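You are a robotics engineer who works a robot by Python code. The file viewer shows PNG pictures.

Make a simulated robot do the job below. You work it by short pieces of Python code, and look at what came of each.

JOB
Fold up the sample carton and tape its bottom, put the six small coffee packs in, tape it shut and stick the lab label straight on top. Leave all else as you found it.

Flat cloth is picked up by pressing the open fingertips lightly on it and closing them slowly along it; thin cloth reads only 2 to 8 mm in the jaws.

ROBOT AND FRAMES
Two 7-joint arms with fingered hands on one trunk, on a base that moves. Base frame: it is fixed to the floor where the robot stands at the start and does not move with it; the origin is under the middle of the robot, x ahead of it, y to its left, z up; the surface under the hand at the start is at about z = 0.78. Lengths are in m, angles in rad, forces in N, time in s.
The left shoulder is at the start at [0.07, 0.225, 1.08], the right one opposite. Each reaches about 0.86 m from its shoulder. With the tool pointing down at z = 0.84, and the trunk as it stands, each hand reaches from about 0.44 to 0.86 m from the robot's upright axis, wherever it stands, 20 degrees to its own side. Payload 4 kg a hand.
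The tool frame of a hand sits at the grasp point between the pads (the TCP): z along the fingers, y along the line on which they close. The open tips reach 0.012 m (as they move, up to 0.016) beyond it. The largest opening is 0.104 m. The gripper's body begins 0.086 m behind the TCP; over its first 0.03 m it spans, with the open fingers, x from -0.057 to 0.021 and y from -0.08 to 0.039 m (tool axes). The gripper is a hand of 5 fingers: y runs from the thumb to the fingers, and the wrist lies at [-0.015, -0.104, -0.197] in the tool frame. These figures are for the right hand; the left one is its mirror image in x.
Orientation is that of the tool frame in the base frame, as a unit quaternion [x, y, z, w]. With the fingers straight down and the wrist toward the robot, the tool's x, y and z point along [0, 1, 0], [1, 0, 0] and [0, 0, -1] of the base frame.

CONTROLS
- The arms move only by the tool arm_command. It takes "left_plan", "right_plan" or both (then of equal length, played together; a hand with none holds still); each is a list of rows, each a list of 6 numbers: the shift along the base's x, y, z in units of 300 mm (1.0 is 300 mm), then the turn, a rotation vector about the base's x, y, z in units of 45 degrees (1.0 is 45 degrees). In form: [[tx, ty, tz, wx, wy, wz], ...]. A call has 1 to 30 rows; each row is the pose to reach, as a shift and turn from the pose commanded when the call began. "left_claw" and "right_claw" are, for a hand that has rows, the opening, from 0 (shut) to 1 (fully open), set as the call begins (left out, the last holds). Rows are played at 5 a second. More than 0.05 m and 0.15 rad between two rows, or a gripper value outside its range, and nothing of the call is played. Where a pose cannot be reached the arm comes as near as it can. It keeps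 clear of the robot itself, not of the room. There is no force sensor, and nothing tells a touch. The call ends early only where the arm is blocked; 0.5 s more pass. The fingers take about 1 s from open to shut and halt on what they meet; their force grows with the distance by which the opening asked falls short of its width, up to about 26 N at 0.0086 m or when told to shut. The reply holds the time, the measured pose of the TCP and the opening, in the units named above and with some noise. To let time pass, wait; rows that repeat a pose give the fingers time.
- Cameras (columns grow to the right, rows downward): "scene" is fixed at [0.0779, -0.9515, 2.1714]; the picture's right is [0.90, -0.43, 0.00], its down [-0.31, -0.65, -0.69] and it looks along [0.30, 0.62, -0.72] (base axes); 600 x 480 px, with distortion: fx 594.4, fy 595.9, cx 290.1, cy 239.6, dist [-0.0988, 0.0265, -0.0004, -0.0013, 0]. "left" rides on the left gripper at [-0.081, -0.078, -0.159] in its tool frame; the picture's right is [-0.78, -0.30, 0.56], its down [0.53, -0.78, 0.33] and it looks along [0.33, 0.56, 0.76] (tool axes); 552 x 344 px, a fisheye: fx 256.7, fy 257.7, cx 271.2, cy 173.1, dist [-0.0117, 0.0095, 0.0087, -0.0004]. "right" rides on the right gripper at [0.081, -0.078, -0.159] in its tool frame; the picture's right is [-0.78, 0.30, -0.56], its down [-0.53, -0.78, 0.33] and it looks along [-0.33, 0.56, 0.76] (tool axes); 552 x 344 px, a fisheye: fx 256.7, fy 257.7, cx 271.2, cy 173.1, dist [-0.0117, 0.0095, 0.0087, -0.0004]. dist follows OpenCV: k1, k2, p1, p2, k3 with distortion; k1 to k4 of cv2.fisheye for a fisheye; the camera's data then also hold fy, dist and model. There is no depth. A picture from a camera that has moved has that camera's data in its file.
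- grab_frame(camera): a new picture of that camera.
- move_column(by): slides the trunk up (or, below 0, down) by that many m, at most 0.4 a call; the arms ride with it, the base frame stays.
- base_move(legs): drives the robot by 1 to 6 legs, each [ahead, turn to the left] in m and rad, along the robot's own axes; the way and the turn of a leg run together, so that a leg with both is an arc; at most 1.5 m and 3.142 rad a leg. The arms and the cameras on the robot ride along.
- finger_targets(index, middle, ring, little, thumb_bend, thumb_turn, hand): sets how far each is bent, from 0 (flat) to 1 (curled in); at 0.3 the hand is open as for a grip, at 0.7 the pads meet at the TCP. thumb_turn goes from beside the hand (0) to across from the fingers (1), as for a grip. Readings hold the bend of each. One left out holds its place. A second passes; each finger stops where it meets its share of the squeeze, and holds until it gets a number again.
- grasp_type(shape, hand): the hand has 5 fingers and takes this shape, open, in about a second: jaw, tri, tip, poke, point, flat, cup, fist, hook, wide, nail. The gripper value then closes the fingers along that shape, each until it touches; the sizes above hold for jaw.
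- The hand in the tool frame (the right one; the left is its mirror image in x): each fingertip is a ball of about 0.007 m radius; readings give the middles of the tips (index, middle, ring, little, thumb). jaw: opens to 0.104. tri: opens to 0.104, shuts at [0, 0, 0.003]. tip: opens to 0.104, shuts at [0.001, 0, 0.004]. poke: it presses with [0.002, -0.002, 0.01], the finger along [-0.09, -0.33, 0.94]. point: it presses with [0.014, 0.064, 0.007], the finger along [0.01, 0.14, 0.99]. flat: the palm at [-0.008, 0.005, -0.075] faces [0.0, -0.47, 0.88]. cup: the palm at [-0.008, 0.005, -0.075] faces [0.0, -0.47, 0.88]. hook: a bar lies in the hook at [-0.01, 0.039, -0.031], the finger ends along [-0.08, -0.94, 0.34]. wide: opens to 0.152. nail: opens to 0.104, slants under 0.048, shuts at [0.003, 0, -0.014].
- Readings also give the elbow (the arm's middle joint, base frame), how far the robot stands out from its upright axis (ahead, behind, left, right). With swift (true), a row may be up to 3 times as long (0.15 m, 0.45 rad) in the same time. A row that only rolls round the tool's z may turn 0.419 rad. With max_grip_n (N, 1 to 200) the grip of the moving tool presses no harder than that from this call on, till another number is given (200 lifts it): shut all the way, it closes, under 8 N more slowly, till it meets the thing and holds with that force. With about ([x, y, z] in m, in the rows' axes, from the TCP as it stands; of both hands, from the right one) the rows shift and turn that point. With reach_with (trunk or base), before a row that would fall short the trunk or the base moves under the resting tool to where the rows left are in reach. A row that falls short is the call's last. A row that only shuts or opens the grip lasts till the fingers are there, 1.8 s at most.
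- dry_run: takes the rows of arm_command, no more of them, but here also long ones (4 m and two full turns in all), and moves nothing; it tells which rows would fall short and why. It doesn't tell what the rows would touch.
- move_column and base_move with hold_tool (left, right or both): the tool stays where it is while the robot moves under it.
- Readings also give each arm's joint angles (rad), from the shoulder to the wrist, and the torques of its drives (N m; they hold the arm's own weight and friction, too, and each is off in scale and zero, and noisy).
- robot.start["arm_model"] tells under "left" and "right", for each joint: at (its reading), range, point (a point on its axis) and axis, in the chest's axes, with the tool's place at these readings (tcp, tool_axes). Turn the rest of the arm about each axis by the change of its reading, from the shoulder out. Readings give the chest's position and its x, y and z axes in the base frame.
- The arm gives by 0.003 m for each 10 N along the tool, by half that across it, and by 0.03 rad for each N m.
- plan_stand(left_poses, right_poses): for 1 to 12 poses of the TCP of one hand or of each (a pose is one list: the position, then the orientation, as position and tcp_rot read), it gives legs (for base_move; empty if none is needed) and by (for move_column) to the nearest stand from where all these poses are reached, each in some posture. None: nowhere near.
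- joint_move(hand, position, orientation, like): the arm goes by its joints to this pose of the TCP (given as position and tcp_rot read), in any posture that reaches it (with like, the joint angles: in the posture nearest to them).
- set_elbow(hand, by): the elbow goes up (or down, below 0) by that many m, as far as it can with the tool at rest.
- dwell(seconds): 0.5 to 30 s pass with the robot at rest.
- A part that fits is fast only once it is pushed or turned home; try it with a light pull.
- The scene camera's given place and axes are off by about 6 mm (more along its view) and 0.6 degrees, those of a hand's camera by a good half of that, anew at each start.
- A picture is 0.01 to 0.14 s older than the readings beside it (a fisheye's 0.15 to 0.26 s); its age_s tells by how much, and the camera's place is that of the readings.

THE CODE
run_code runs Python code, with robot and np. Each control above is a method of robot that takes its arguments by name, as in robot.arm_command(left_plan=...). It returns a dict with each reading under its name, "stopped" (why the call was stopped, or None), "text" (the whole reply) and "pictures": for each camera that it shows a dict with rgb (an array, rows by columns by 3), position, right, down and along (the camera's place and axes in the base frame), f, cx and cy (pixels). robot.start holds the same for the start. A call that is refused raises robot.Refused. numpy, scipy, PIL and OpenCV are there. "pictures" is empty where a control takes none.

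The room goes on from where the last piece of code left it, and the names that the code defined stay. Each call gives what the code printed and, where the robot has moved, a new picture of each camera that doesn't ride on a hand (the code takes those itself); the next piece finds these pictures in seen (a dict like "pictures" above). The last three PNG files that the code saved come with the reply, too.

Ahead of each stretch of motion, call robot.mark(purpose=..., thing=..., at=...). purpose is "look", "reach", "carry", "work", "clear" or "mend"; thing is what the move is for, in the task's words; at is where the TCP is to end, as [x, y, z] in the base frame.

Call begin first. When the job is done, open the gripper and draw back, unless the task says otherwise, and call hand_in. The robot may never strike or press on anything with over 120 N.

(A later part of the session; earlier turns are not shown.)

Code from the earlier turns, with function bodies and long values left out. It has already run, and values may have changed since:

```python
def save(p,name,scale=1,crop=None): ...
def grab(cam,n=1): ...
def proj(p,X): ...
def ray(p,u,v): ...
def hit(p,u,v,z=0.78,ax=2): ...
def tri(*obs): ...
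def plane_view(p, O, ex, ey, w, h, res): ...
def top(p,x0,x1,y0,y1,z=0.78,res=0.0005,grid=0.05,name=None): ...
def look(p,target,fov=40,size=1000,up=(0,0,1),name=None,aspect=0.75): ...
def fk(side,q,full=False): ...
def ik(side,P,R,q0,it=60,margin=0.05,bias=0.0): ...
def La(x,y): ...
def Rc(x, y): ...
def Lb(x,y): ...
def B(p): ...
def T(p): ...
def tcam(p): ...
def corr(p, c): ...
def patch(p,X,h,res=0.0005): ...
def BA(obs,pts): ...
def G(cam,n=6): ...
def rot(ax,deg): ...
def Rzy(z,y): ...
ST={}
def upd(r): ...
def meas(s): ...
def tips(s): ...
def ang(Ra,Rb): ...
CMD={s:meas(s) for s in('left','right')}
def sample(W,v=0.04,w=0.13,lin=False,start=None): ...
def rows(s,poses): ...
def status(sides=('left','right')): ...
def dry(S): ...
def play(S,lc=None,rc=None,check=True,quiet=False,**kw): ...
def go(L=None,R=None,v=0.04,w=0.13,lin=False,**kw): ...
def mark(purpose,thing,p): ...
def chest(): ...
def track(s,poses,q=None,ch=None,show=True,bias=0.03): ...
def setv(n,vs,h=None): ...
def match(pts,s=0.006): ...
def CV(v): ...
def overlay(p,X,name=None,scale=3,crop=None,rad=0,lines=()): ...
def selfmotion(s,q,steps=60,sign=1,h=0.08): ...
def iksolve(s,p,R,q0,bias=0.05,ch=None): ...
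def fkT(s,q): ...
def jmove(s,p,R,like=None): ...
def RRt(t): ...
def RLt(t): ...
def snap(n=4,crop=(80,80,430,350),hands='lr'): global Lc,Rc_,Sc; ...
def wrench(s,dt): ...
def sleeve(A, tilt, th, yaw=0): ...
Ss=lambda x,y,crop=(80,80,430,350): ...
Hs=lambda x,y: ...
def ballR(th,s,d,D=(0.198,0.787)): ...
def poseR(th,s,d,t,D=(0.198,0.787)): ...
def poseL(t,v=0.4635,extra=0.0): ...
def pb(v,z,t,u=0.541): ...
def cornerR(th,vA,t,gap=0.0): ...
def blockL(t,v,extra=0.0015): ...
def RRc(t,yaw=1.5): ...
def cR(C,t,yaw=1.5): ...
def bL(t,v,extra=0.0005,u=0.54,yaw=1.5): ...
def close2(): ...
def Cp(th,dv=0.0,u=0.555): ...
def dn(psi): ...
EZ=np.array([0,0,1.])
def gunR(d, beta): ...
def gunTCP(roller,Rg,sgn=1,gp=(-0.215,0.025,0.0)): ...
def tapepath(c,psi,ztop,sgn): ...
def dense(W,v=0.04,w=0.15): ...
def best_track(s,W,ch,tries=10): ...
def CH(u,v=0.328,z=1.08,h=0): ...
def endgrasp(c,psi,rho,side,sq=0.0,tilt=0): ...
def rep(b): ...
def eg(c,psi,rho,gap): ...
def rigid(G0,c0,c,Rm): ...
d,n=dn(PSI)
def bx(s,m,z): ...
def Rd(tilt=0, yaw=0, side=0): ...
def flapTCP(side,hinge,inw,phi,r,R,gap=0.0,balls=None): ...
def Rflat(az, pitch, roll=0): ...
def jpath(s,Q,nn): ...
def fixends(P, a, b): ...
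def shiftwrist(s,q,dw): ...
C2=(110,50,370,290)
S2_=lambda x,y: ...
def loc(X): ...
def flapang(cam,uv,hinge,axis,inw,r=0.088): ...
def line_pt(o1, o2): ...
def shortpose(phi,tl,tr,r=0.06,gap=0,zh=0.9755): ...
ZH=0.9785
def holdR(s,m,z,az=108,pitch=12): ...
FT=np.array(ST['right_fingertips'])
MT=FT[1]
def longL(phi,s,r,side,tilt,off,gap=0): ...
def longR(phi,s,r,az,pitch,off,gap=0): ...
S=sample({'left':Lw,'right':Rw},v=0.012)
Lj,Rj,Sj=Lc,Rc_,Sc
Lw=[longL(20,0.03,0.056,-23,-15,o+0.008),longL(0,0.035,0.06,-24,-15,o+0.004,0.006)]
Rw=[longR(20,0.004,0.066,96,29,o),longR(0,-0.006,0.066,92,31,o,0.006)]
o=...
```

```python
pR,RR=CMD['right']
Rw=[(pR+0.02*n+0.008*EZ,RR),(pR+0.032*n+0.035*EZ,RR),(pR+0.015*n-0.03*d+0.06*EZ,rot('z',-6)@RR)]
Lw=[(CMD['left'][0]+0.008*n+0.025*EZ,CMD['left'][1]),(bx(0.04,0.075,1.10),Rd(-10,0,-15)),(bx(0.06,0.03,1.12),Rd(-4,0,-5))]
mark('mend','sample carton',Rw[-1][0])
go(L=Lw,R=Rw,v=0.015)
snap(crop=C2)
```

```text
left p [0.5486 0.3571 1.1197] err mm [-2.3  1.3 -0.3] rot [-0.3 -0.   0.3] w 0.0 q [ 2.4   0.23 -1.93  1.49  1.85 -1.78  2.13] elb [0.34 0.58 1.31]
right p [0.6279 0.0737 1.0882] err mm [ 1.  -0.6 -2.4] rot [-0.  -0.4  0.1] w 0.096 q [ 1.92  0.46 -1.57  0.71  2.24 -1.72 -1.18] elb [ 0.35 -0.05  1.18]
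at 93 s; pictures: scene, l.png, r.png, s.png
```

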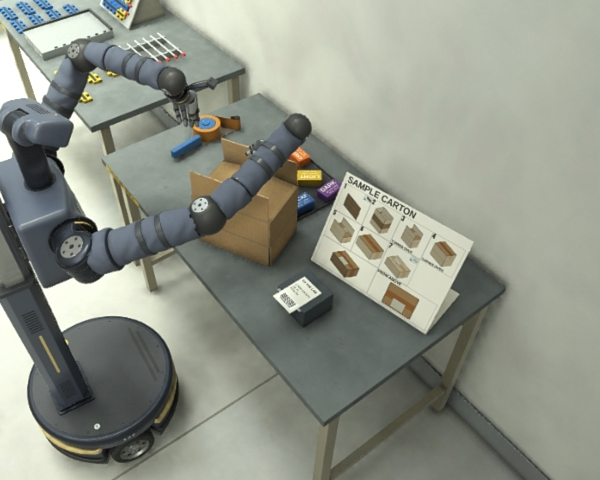

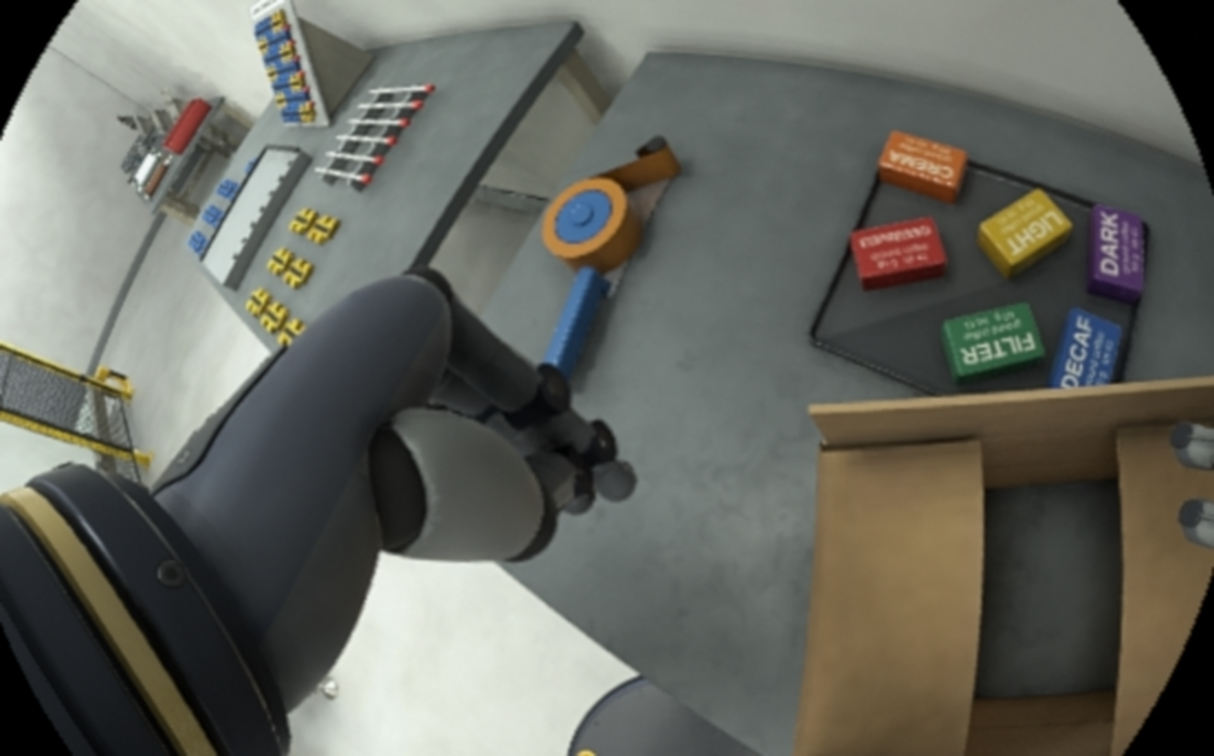

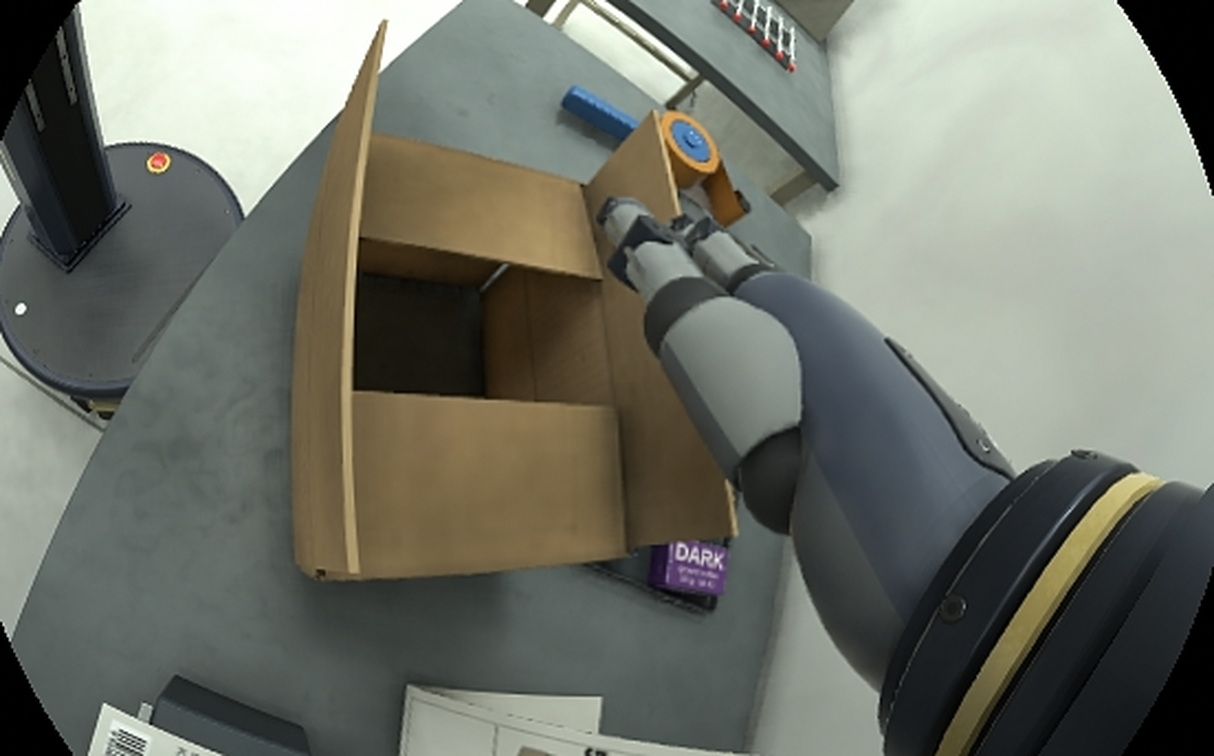

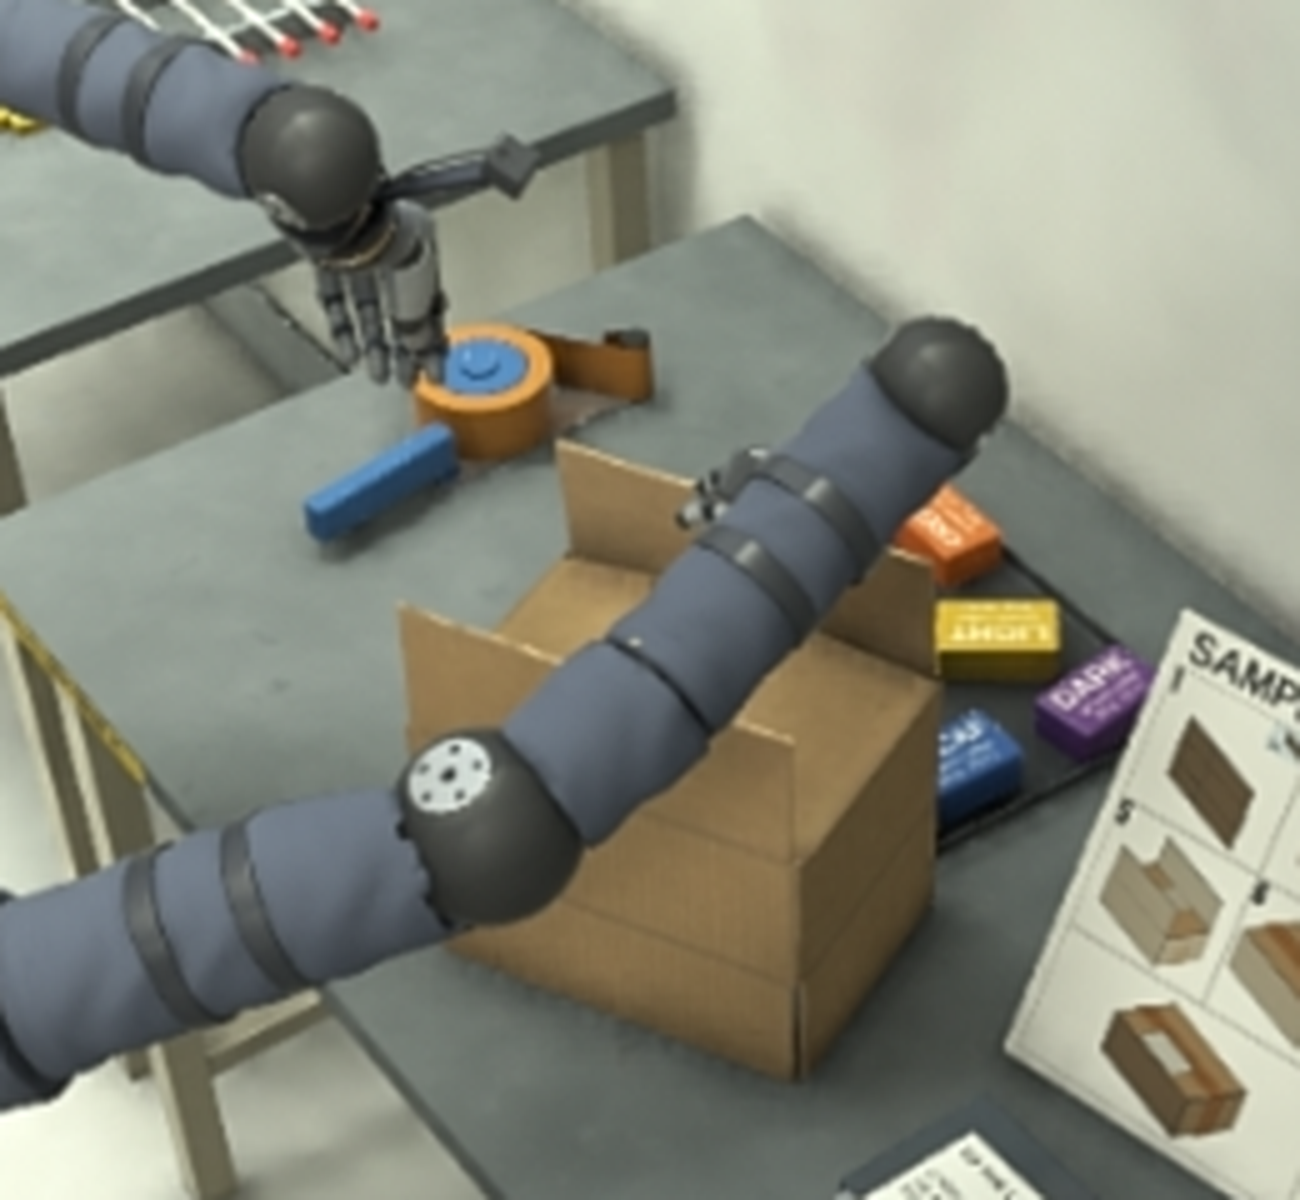

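```python
o_={'top nearL':[(Sc,*S2_(401,603)),(Rc_,*Hs(384,20))],'top farL':[(Sc,*S2_(560,442)),(Rc_,*Hs(656,111)),(Lc,*Hs(810,408))],'top nearR':[(Sc,*S2_(792,741)),(Rc_,*Hs(353,572))],'top farR':[(Sc,*S2_(932,566)),(Rc_,*Hs(736,536))],
'hinge farL':[(Sc,*S2_(568,557)),(Rc_,*Hs(584,184)),(Lc,*Hs(821,449))],'hinge farR':[(Sc,*S2_(938,680)),(Rc_,*Hs(630,556))],'hinge nearR':[(Sc,*S2_(800,865)),(Rc_,*Hs(322,576))],
'tipL far':[(Lc,*Hs(977,440)),(Rc_,*Hs(600,280))],'tipR far':[(Lc,*Hs(1117,429)),(Rc_,*Hs(618,407))]}
PT={}
for k,o in o_.items():
    X,e=tri(*o);PT[k]=X;print(k,X,e)
for k,p in [('top nearL',(401,603)),('top farL',(560,442)),('top nearR',(792,741)),('top farR',(932,566))]: print(k,hit(Sc,*S2_(*p),1.068))
for k,p in [('top nearL',(384,20)),('top farL',(656,111)),('top nearR',(353,572)),('top farR',(736,536))]: print(k,hit(Rc_,*Hs(*p),1.068))
top(Lc,0.55,1.02,0.0,0.5,0.82,0.0005,0.05,'a.png');print(tips('right'))
```

```text
top nearL [0.4551 0.2398 1.0706] [0.0013, 0.0013]
top farL [0.611  0.3191 1.0673] [0.001, 0.0013, 0.002]
top nearR [0.5677 0.0132 1.0741] [0.0017, 0.0017]
top farR [0.7158 0.0834 1.0784] [0.0014, 0.0014]
hinge farL [0.6129 0.3246 0.9735] [0.0014, 0.0022, 0.003]
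hinge farR [0.723  0.0823 0.9878] [0.0017, 0.0017]
hinge nearR [0.5688 0.0091 0.9814] [0.0013, 0.0013]
tipL far [0.6492 0.245  0.9837] [0.0013, 0.0013]
tipR far [0.689  0.1682 0.9823] [0.0024, 0.0024]
top nearL [0.4571 0.2446 1.068 ]
top farL [0.6112 0.3174 1.068 ]
top nearR [0.5699 0.0192 1.068 ]
top farR [0.722  0.0919 1.068 ]
top nearL [0.4542 0.241  1.068 ]
top farL [0.6121 0.3187 1.068 ]
top nearR [0.57   0.0126 1.068 ]
top farR [0.7278 0.0889 1.068 ]
[[0.6224 0.1716 1.1082]
 [0.6459 0.1796 1.1018]
 [0.666  0.1677 1.1034]
 [0.6887 0.1457 1.1207]
 [0.5908 0.1352 1.1321]]
at 93 s; pictures: a.png
```

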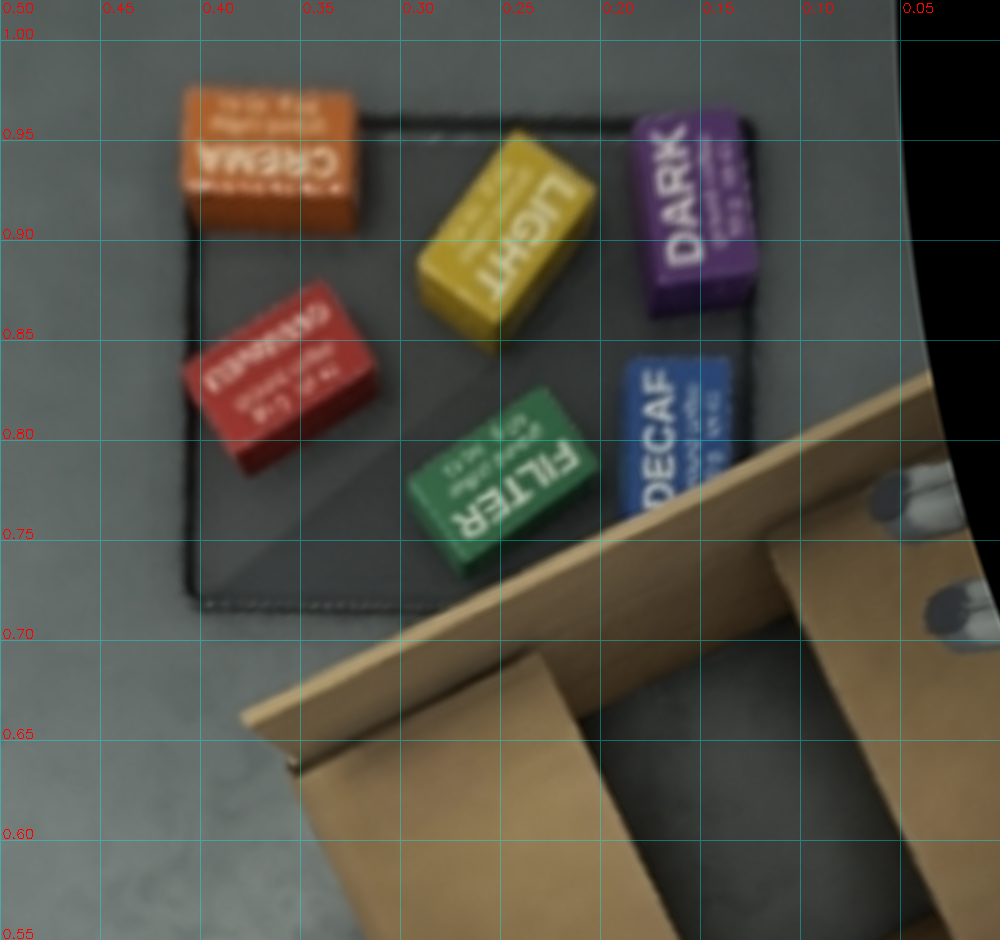

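```python
cc=np.array([0.5915,0.166,0]);d2,n2=dn(116.5)
pin=np.array([0.6565,0.230,1.04]);Rp=Rzy(-EZ,-n2)
cT=np.array([0.543,0.288,0]);dpsi=55-116.5
def moved(t,lift):
    Rm=rot('z',dpsi*t);c=cc+(cT-cc)*t
    return c+Rm@(pin-cc)+lift*EZ,Rm@Rp
Lw=[(bx(0.13,0.08,1.15),Rd(-10,0,-5)),(bx(0.2,0.08,1.16),Rd(-20,0,0))]
Rw=[([0.635,0.13,1.125],rot('z',30)@Rp),(pin+[0,0,0.085],Rp)]
S=sample({'left':Lw+[Lw[-1]]*4,'right':Rw+[(pin,Rp),moved(0.3,0.003),moved(0.6,0.003),moved(1,0.003)]});track('right',S['right']);print(dry(S))
mark('mend','sample carton',pin)
go(L=Lw,R=Rw)
upd(robot.grasp_type(shape='jaw',hand='right'))
snap(crop=C2)
```

```text
right 0 [ 1.92  0.48 -1.48  0.79  2.17 -1.67 -1.01] 0.0 0.0 [ 0.34 -0.06  1.18]
right 3 [ 1.9   0.52 -1.34  1.01  1.95 -1.5  -0.51] 0.0 0.0 [ 0.34 -0.07  1.18]
right 5 [ 1.89  0.46 -1.33  1.12  1.77 -1.4  -0.14] 0.0 0.0 [ 0.35 -0.06  1.18]
right 8 [ 1.91  0.34 -1.36  1.16  1.55 -1.38  0.32] 0.0 0.0 [ 0.36 -0.02  1.19]
right 11 [ 1.8   0.4  -1.43  1.35  1.39 -1.29  0.56] 0.0 0.0 [ 0.36 -0.04  1.15]
right 14 [ 1.85  0.3  -1.49  1.35  1.26 -1.43  0.99] 0.0 0.0 [ 0.37 -0.01  1.17]
right 16 [ 1.88  0.24 -1.52  1.33  1.22 -1.56  1.24] 0.0 0.0 [0.38 0.01 1.18]
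right 19 [ 1.91  0.13 -1.55  1.29  1.22 -1.77  1.59] 0.0 0.0 [0.38 0.05 1.19]
 worst 0.0 0.0
every row is in reach
left fingertips at the last pose, as now bent (base frame): [[0.481, 0.601, 1.159], [0.467, 0.611, 1.156], [0.454, 0.62, 1.158], [0.443, 0.632, 1.169], [0.481, 0.617, 1.16]]
right fingertips at the last pose, as now bent (base frame): [[0.66, 0.355, 1.068], [0.66, 0.329, 1.062], [0.641, 0.315, 1.063], [0.614, 0.302, 1.079], [0.636, 0.397, 1.089]]
left p [0.5889 0.4985 1.1574] err mm [-1.4 -0.7 -2.6] rot [-0.3  0.4  0.3] w 0.0 q [ 2.35  0.53 -1.93  1.25  1.88 -1.88  1.65] elb [0.34 0.68 1.29]
right p [0.6553 0.2282 1.1245] err mm [-1.2 -1.8 -0.5] rot [-0.3  0.2 -0.2] w 0.096 q [ 2.18  0.33 -1.85  1.16  1.95 -1.12  0.27] elb [ 0.33 -0.01  1.26]
at 96 s; pictures: scene, l.png, r.png, s.png
```

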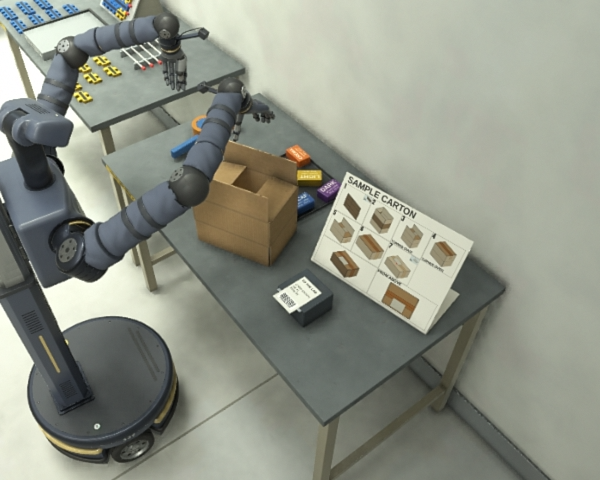

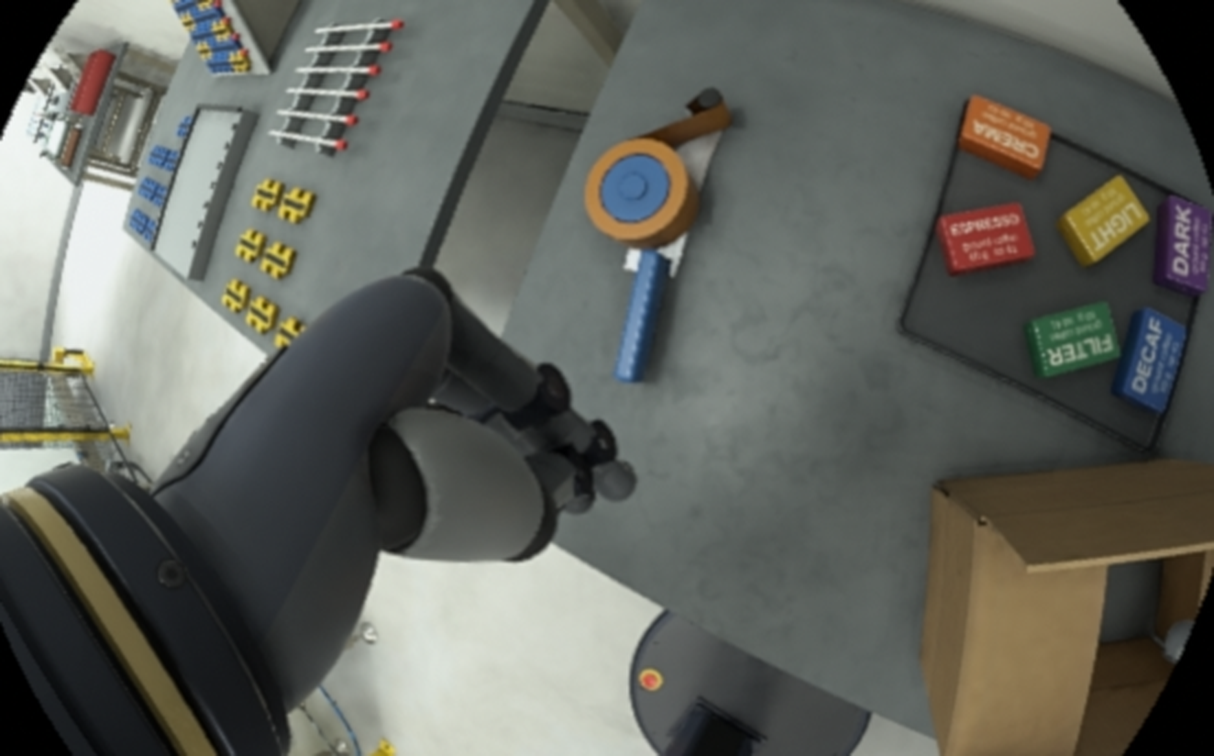

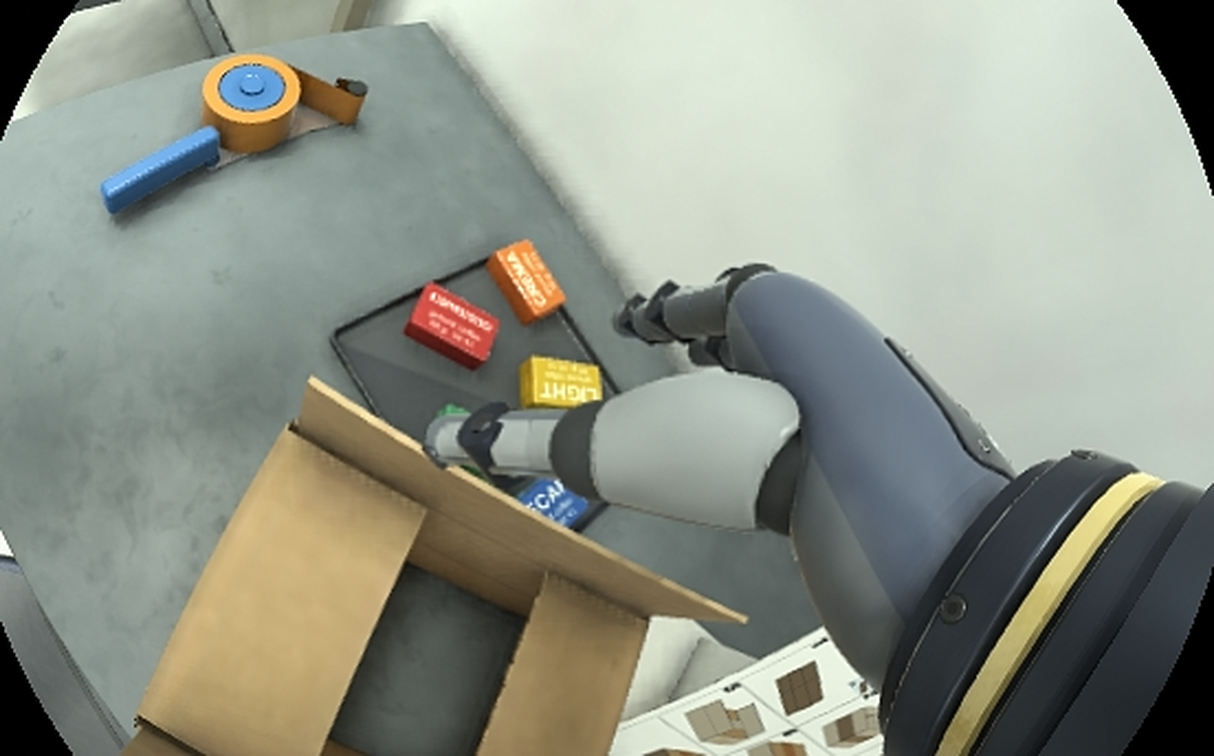

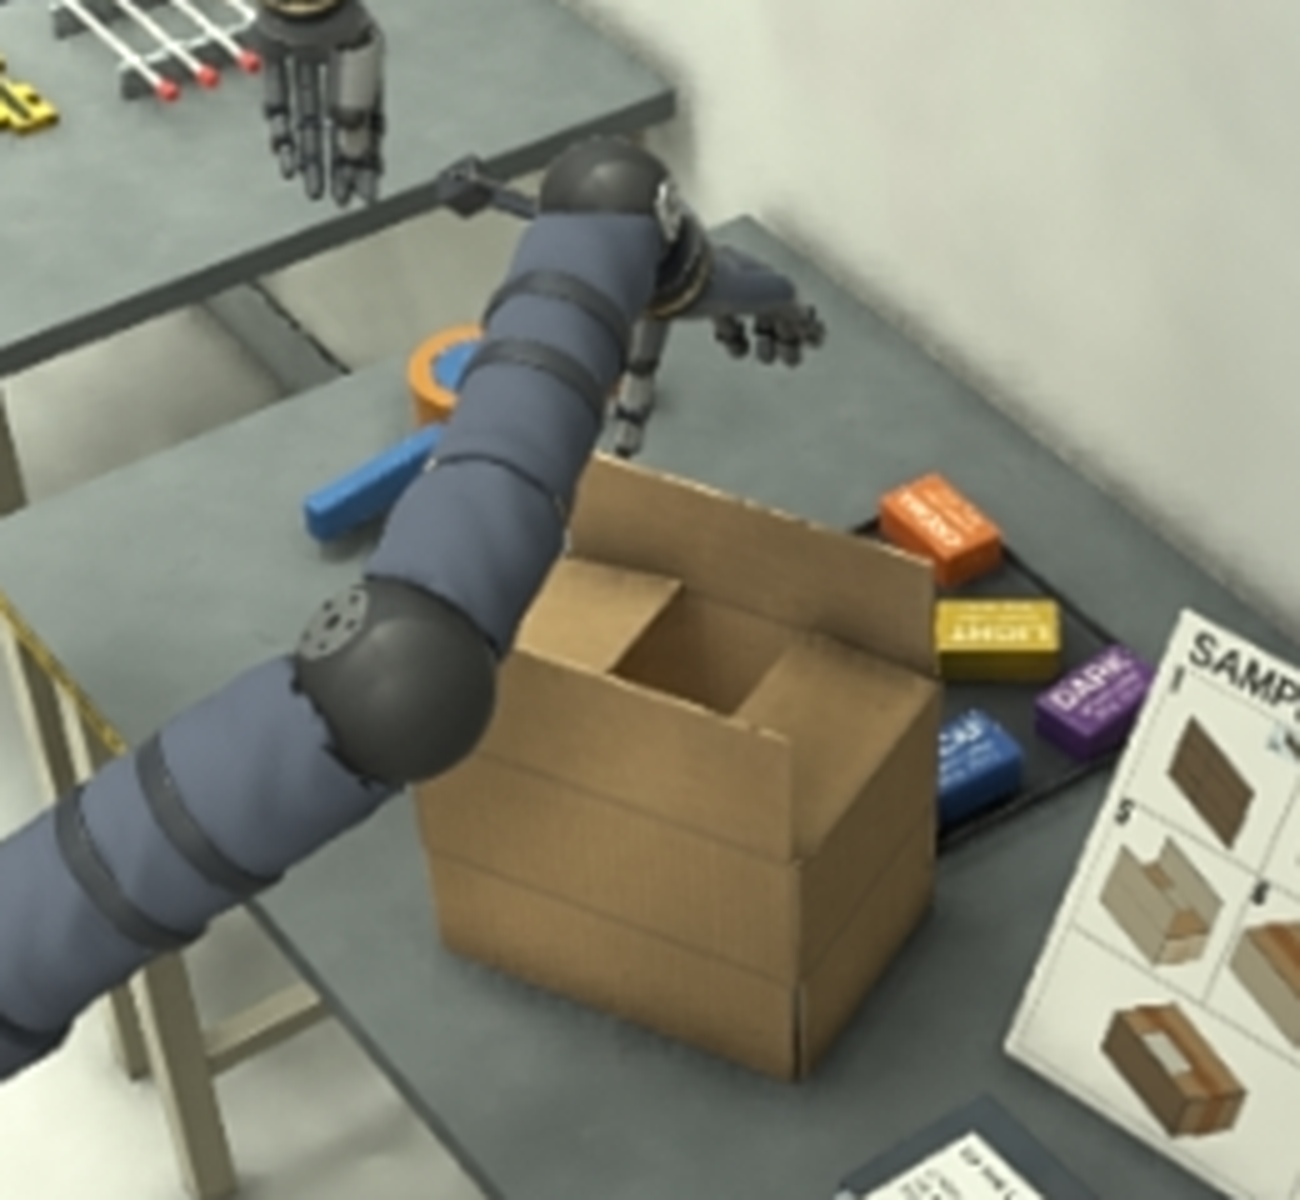

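```python
print(hit(Rc_,*Hs(312,377),1.068),hit(Rc_,*Hs(746,621),1.068))
go(R=[(pin+[0,0,0.05],Rp)],v=0.009,rc=0.5);print(ST['right_fingertips'])
ft=np.array(ST['right_fingertips'])
assert ft[4,1]<-0.025 and ft[1,1]>0.025
go(R=[(pin,Rp)],v=0.018)
r=upd(robot.arm_command(right_plan=[[0]*6],right_claw=0.0,max_grip_n=14));print(ST['right_grip_width'],ST['right_fingertips'])
snap(crop=C2)
```

```text
[0.61   0.3183 1.068 ] [0.7243 0.0892 1.068 ]
right p [0.659  0.2275 1.09  ] err mm [ 2.5 -2.5  0. ] rot [-0.1  0.1 -0.1] w 0.0497 q [ 2.13  0.36 -1.86  1.24  1.9  -1.06  0.32] elb [ 0.33 -0.02  1.25]
[[0.0066, 0.0309, 0.0045], [-0.0106, 0.0345, 0.0041], [-0.0266, 0.0339, 0.0001], [-0.0418, 0.0364, -0.0126], [0.0004, -0.0316, 0.0033]]
right p [0.6582 0.2293 1.0391] err mm [ 1.7 -0.7 -0.9] rot [-0.1  0.1 -0.1] w 0.0511 q [ 2.09  0.39 -1.92  1.33  1.83 -0.96  0.39] elb [ 0.34 -0.03  1.23]
0.0 [[0.0067, 0.0033, 0.0041], [-0.011, 0.0056, 0.0041], [-0.0283, 0.0038, 0.0012], [-0.0427, 0.0041, -0.0121], [-0.0012, -0.0111, 0.0029]]
at 101 s; pictures: scene, l.png, r.png, s.png
```

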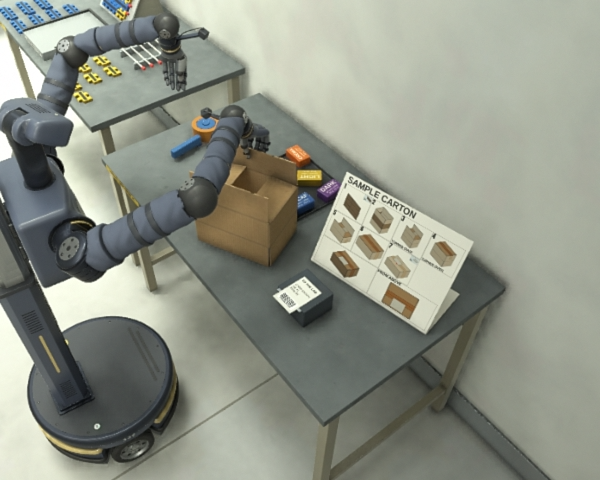

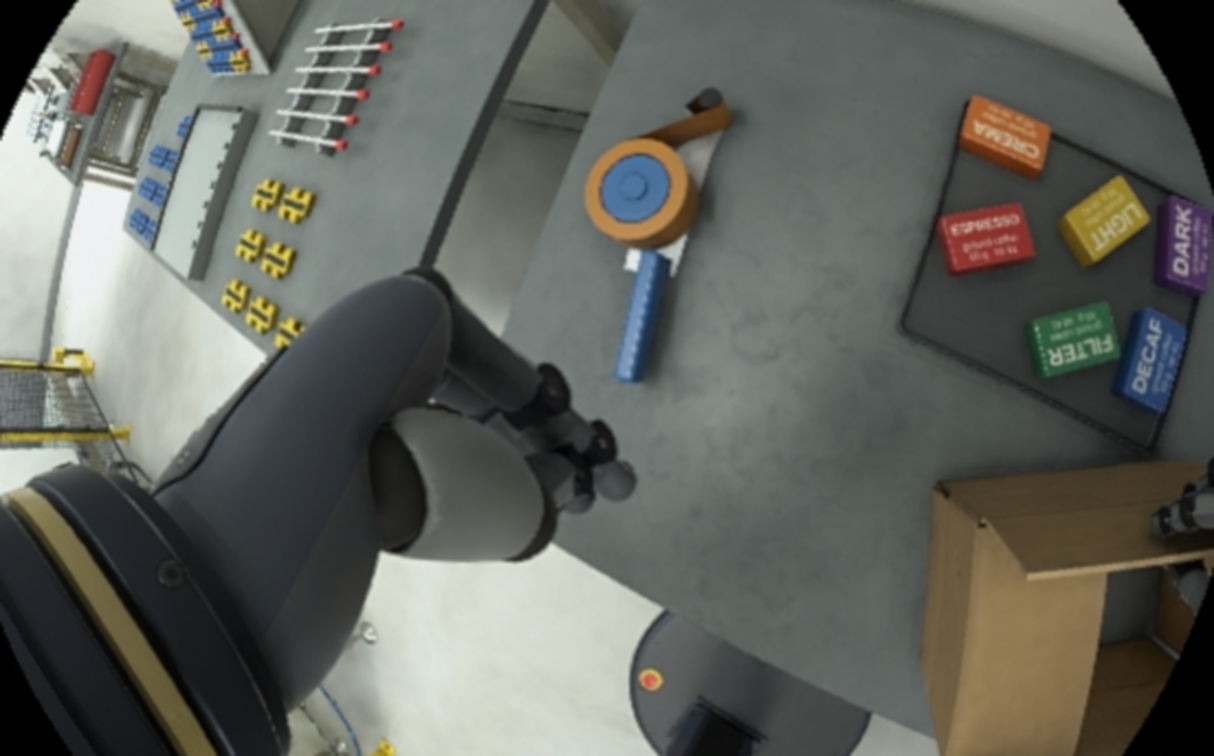

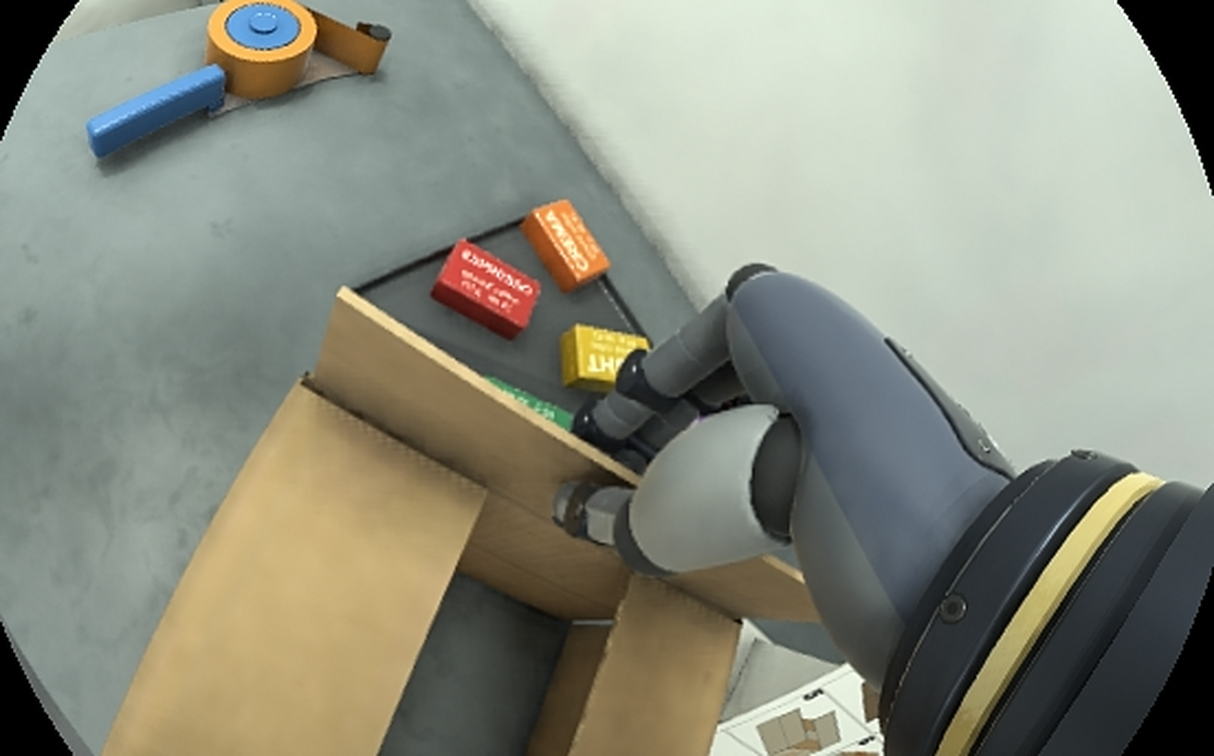

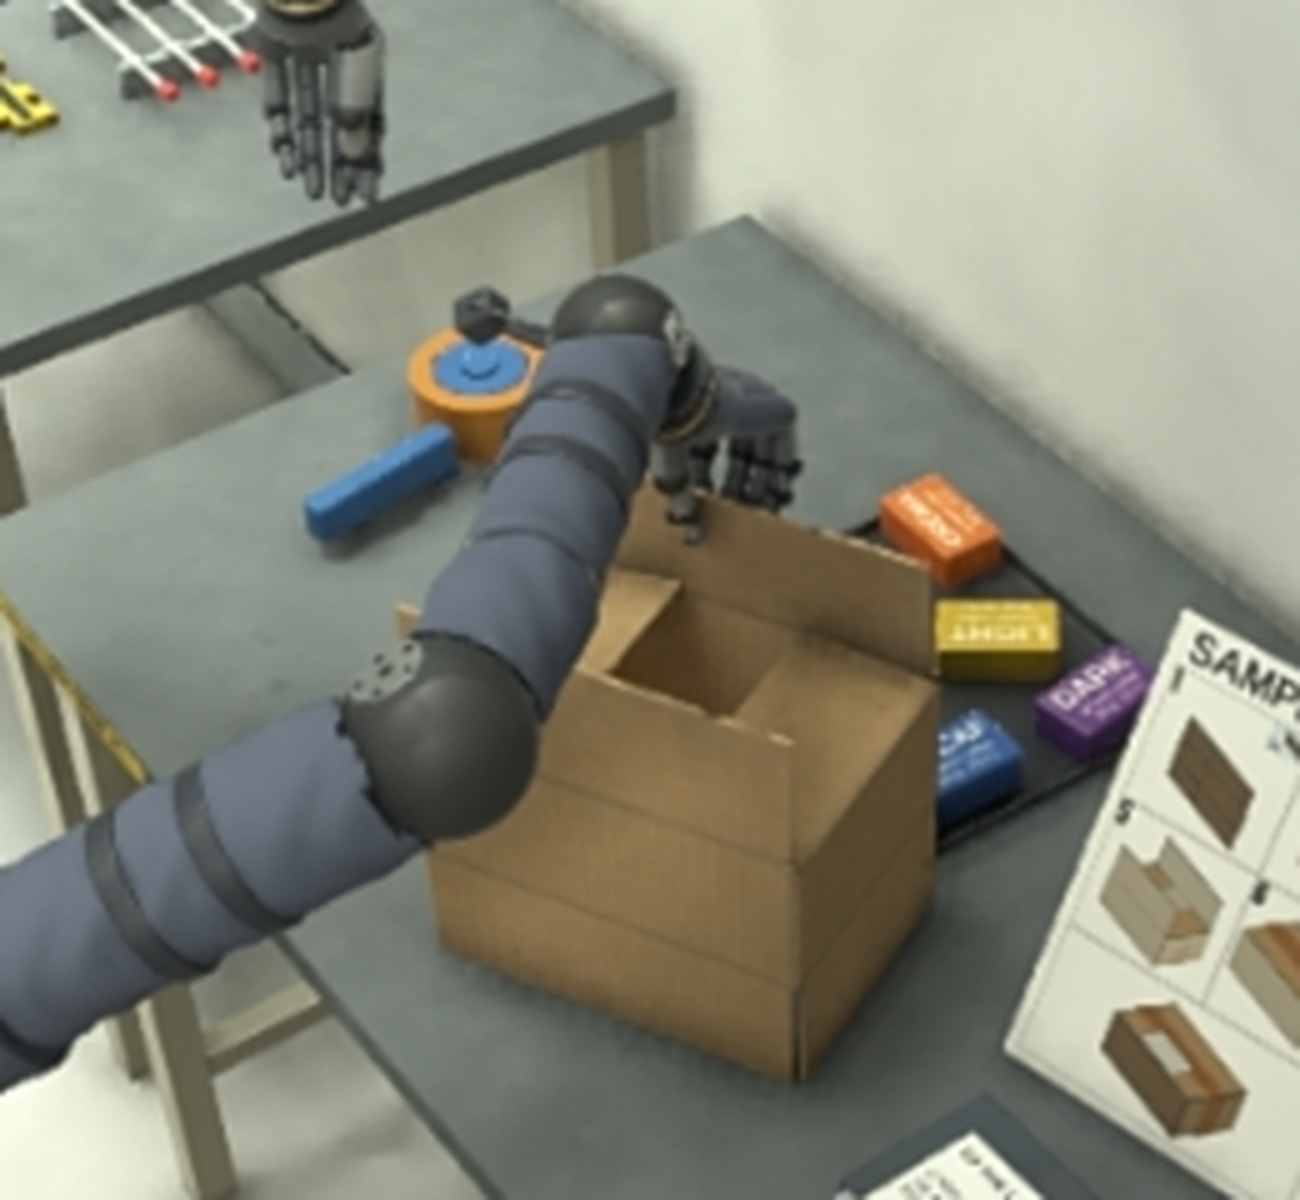

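```python
import inspect
status()
snap()
```

```text
left p [0.5898 0.4967 1.158 ] err mm [-0.5 -2.5 -2. ] rot [-0.3 -0.   0.3] w 0.0 q [ 2.35  0.53 -1.93  1.25  1.88 -1.88  1.65] elb [0.34 0.68 1.28]
right p [0.6583 0.2294 1.0391] err mm [ 1.8 -0.6 -0.9] rot [-0.2 -0.  -0.1] w 0.0 q [ 2.09  0.39 -1.92  1.33  1.83 -0.96  0.39] elb [ 0.34 -0.03  1.23]
at 101 s; pictures: l.png, r.png, s.png
```

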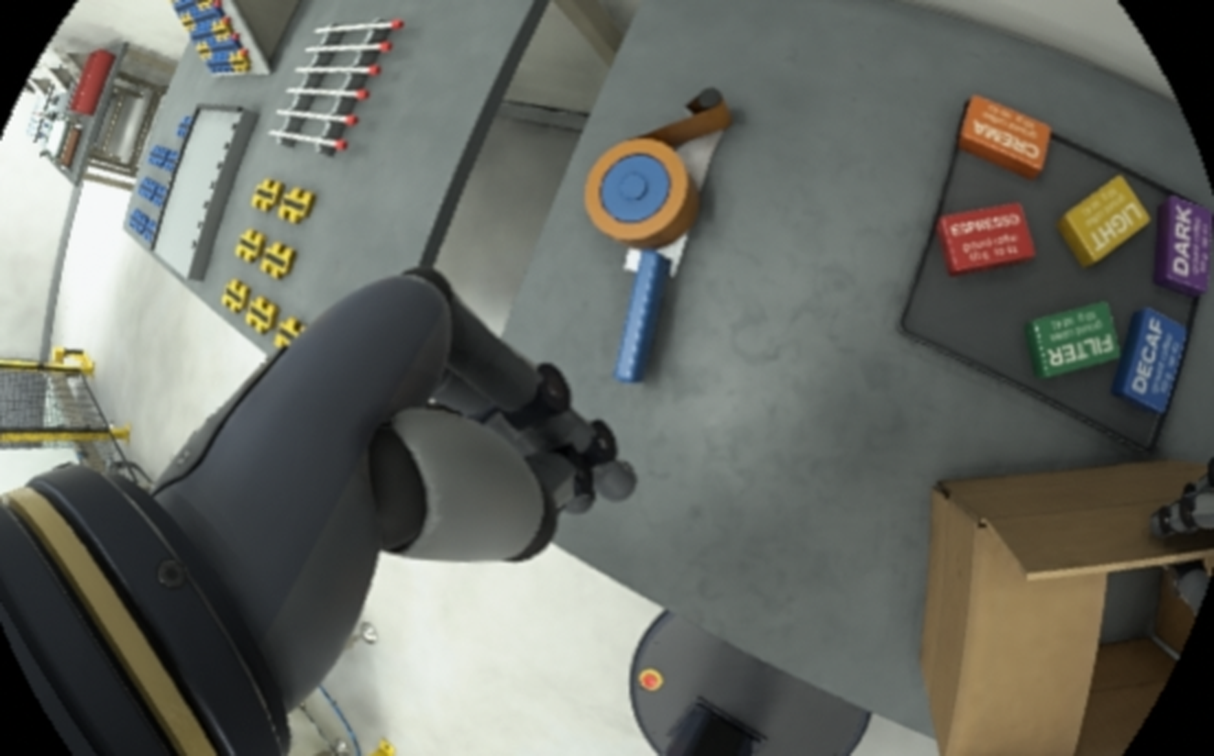

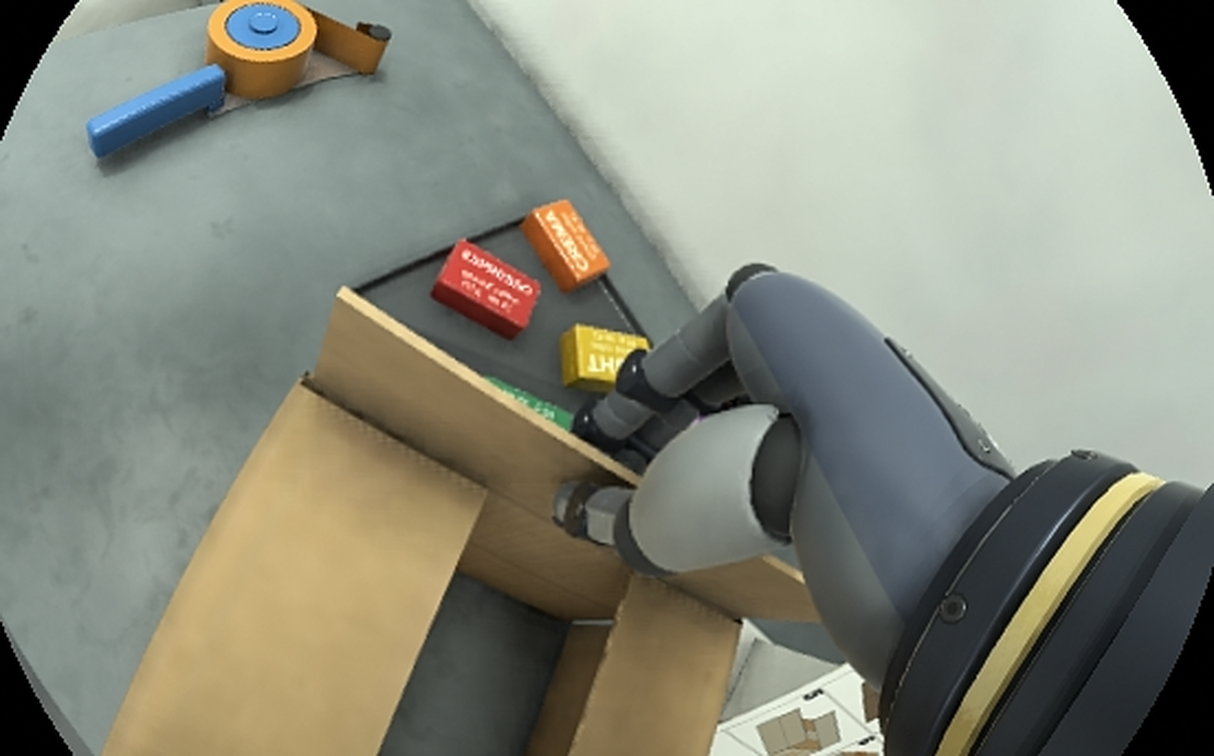

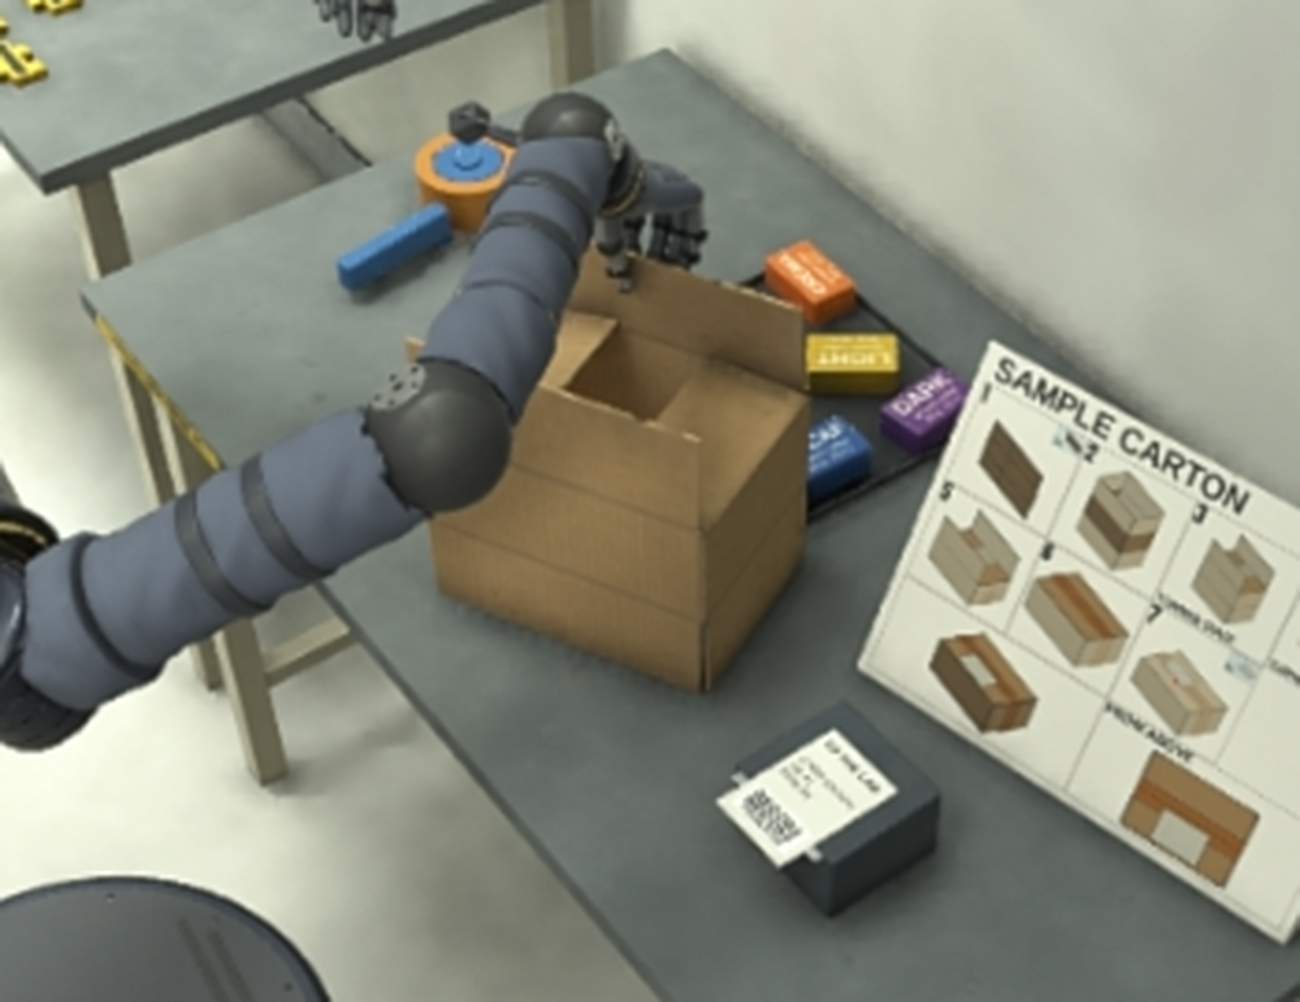

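```python
print(dpsi,cc,cT)
mark('mend','carton',moved(1,0)[0])
W=[moved(0.03,0.003)]+[moved(t,0.003) for t in np.linspace(0.1,0.95,9)]+[moved(1,0.0)]
go(R=W,v=0.02,w=0.08)
snap()
```

```text
-61.5 [0.5915 0.166  0.    ] [0.543 0.288 0.   ]
right p [0.6331 0.2616 1.0397] err mm [ 2.8  0.2 -0.3] rot [-0.4 -0.2  0.1] w 0.0 q [ 2.23  0.06 -2.06  1.3   1.67 -1.41  1.63] elb [0.34 0.08 1.27]
at 104 s; pictures: scene, l.png, r.png, s.png
```

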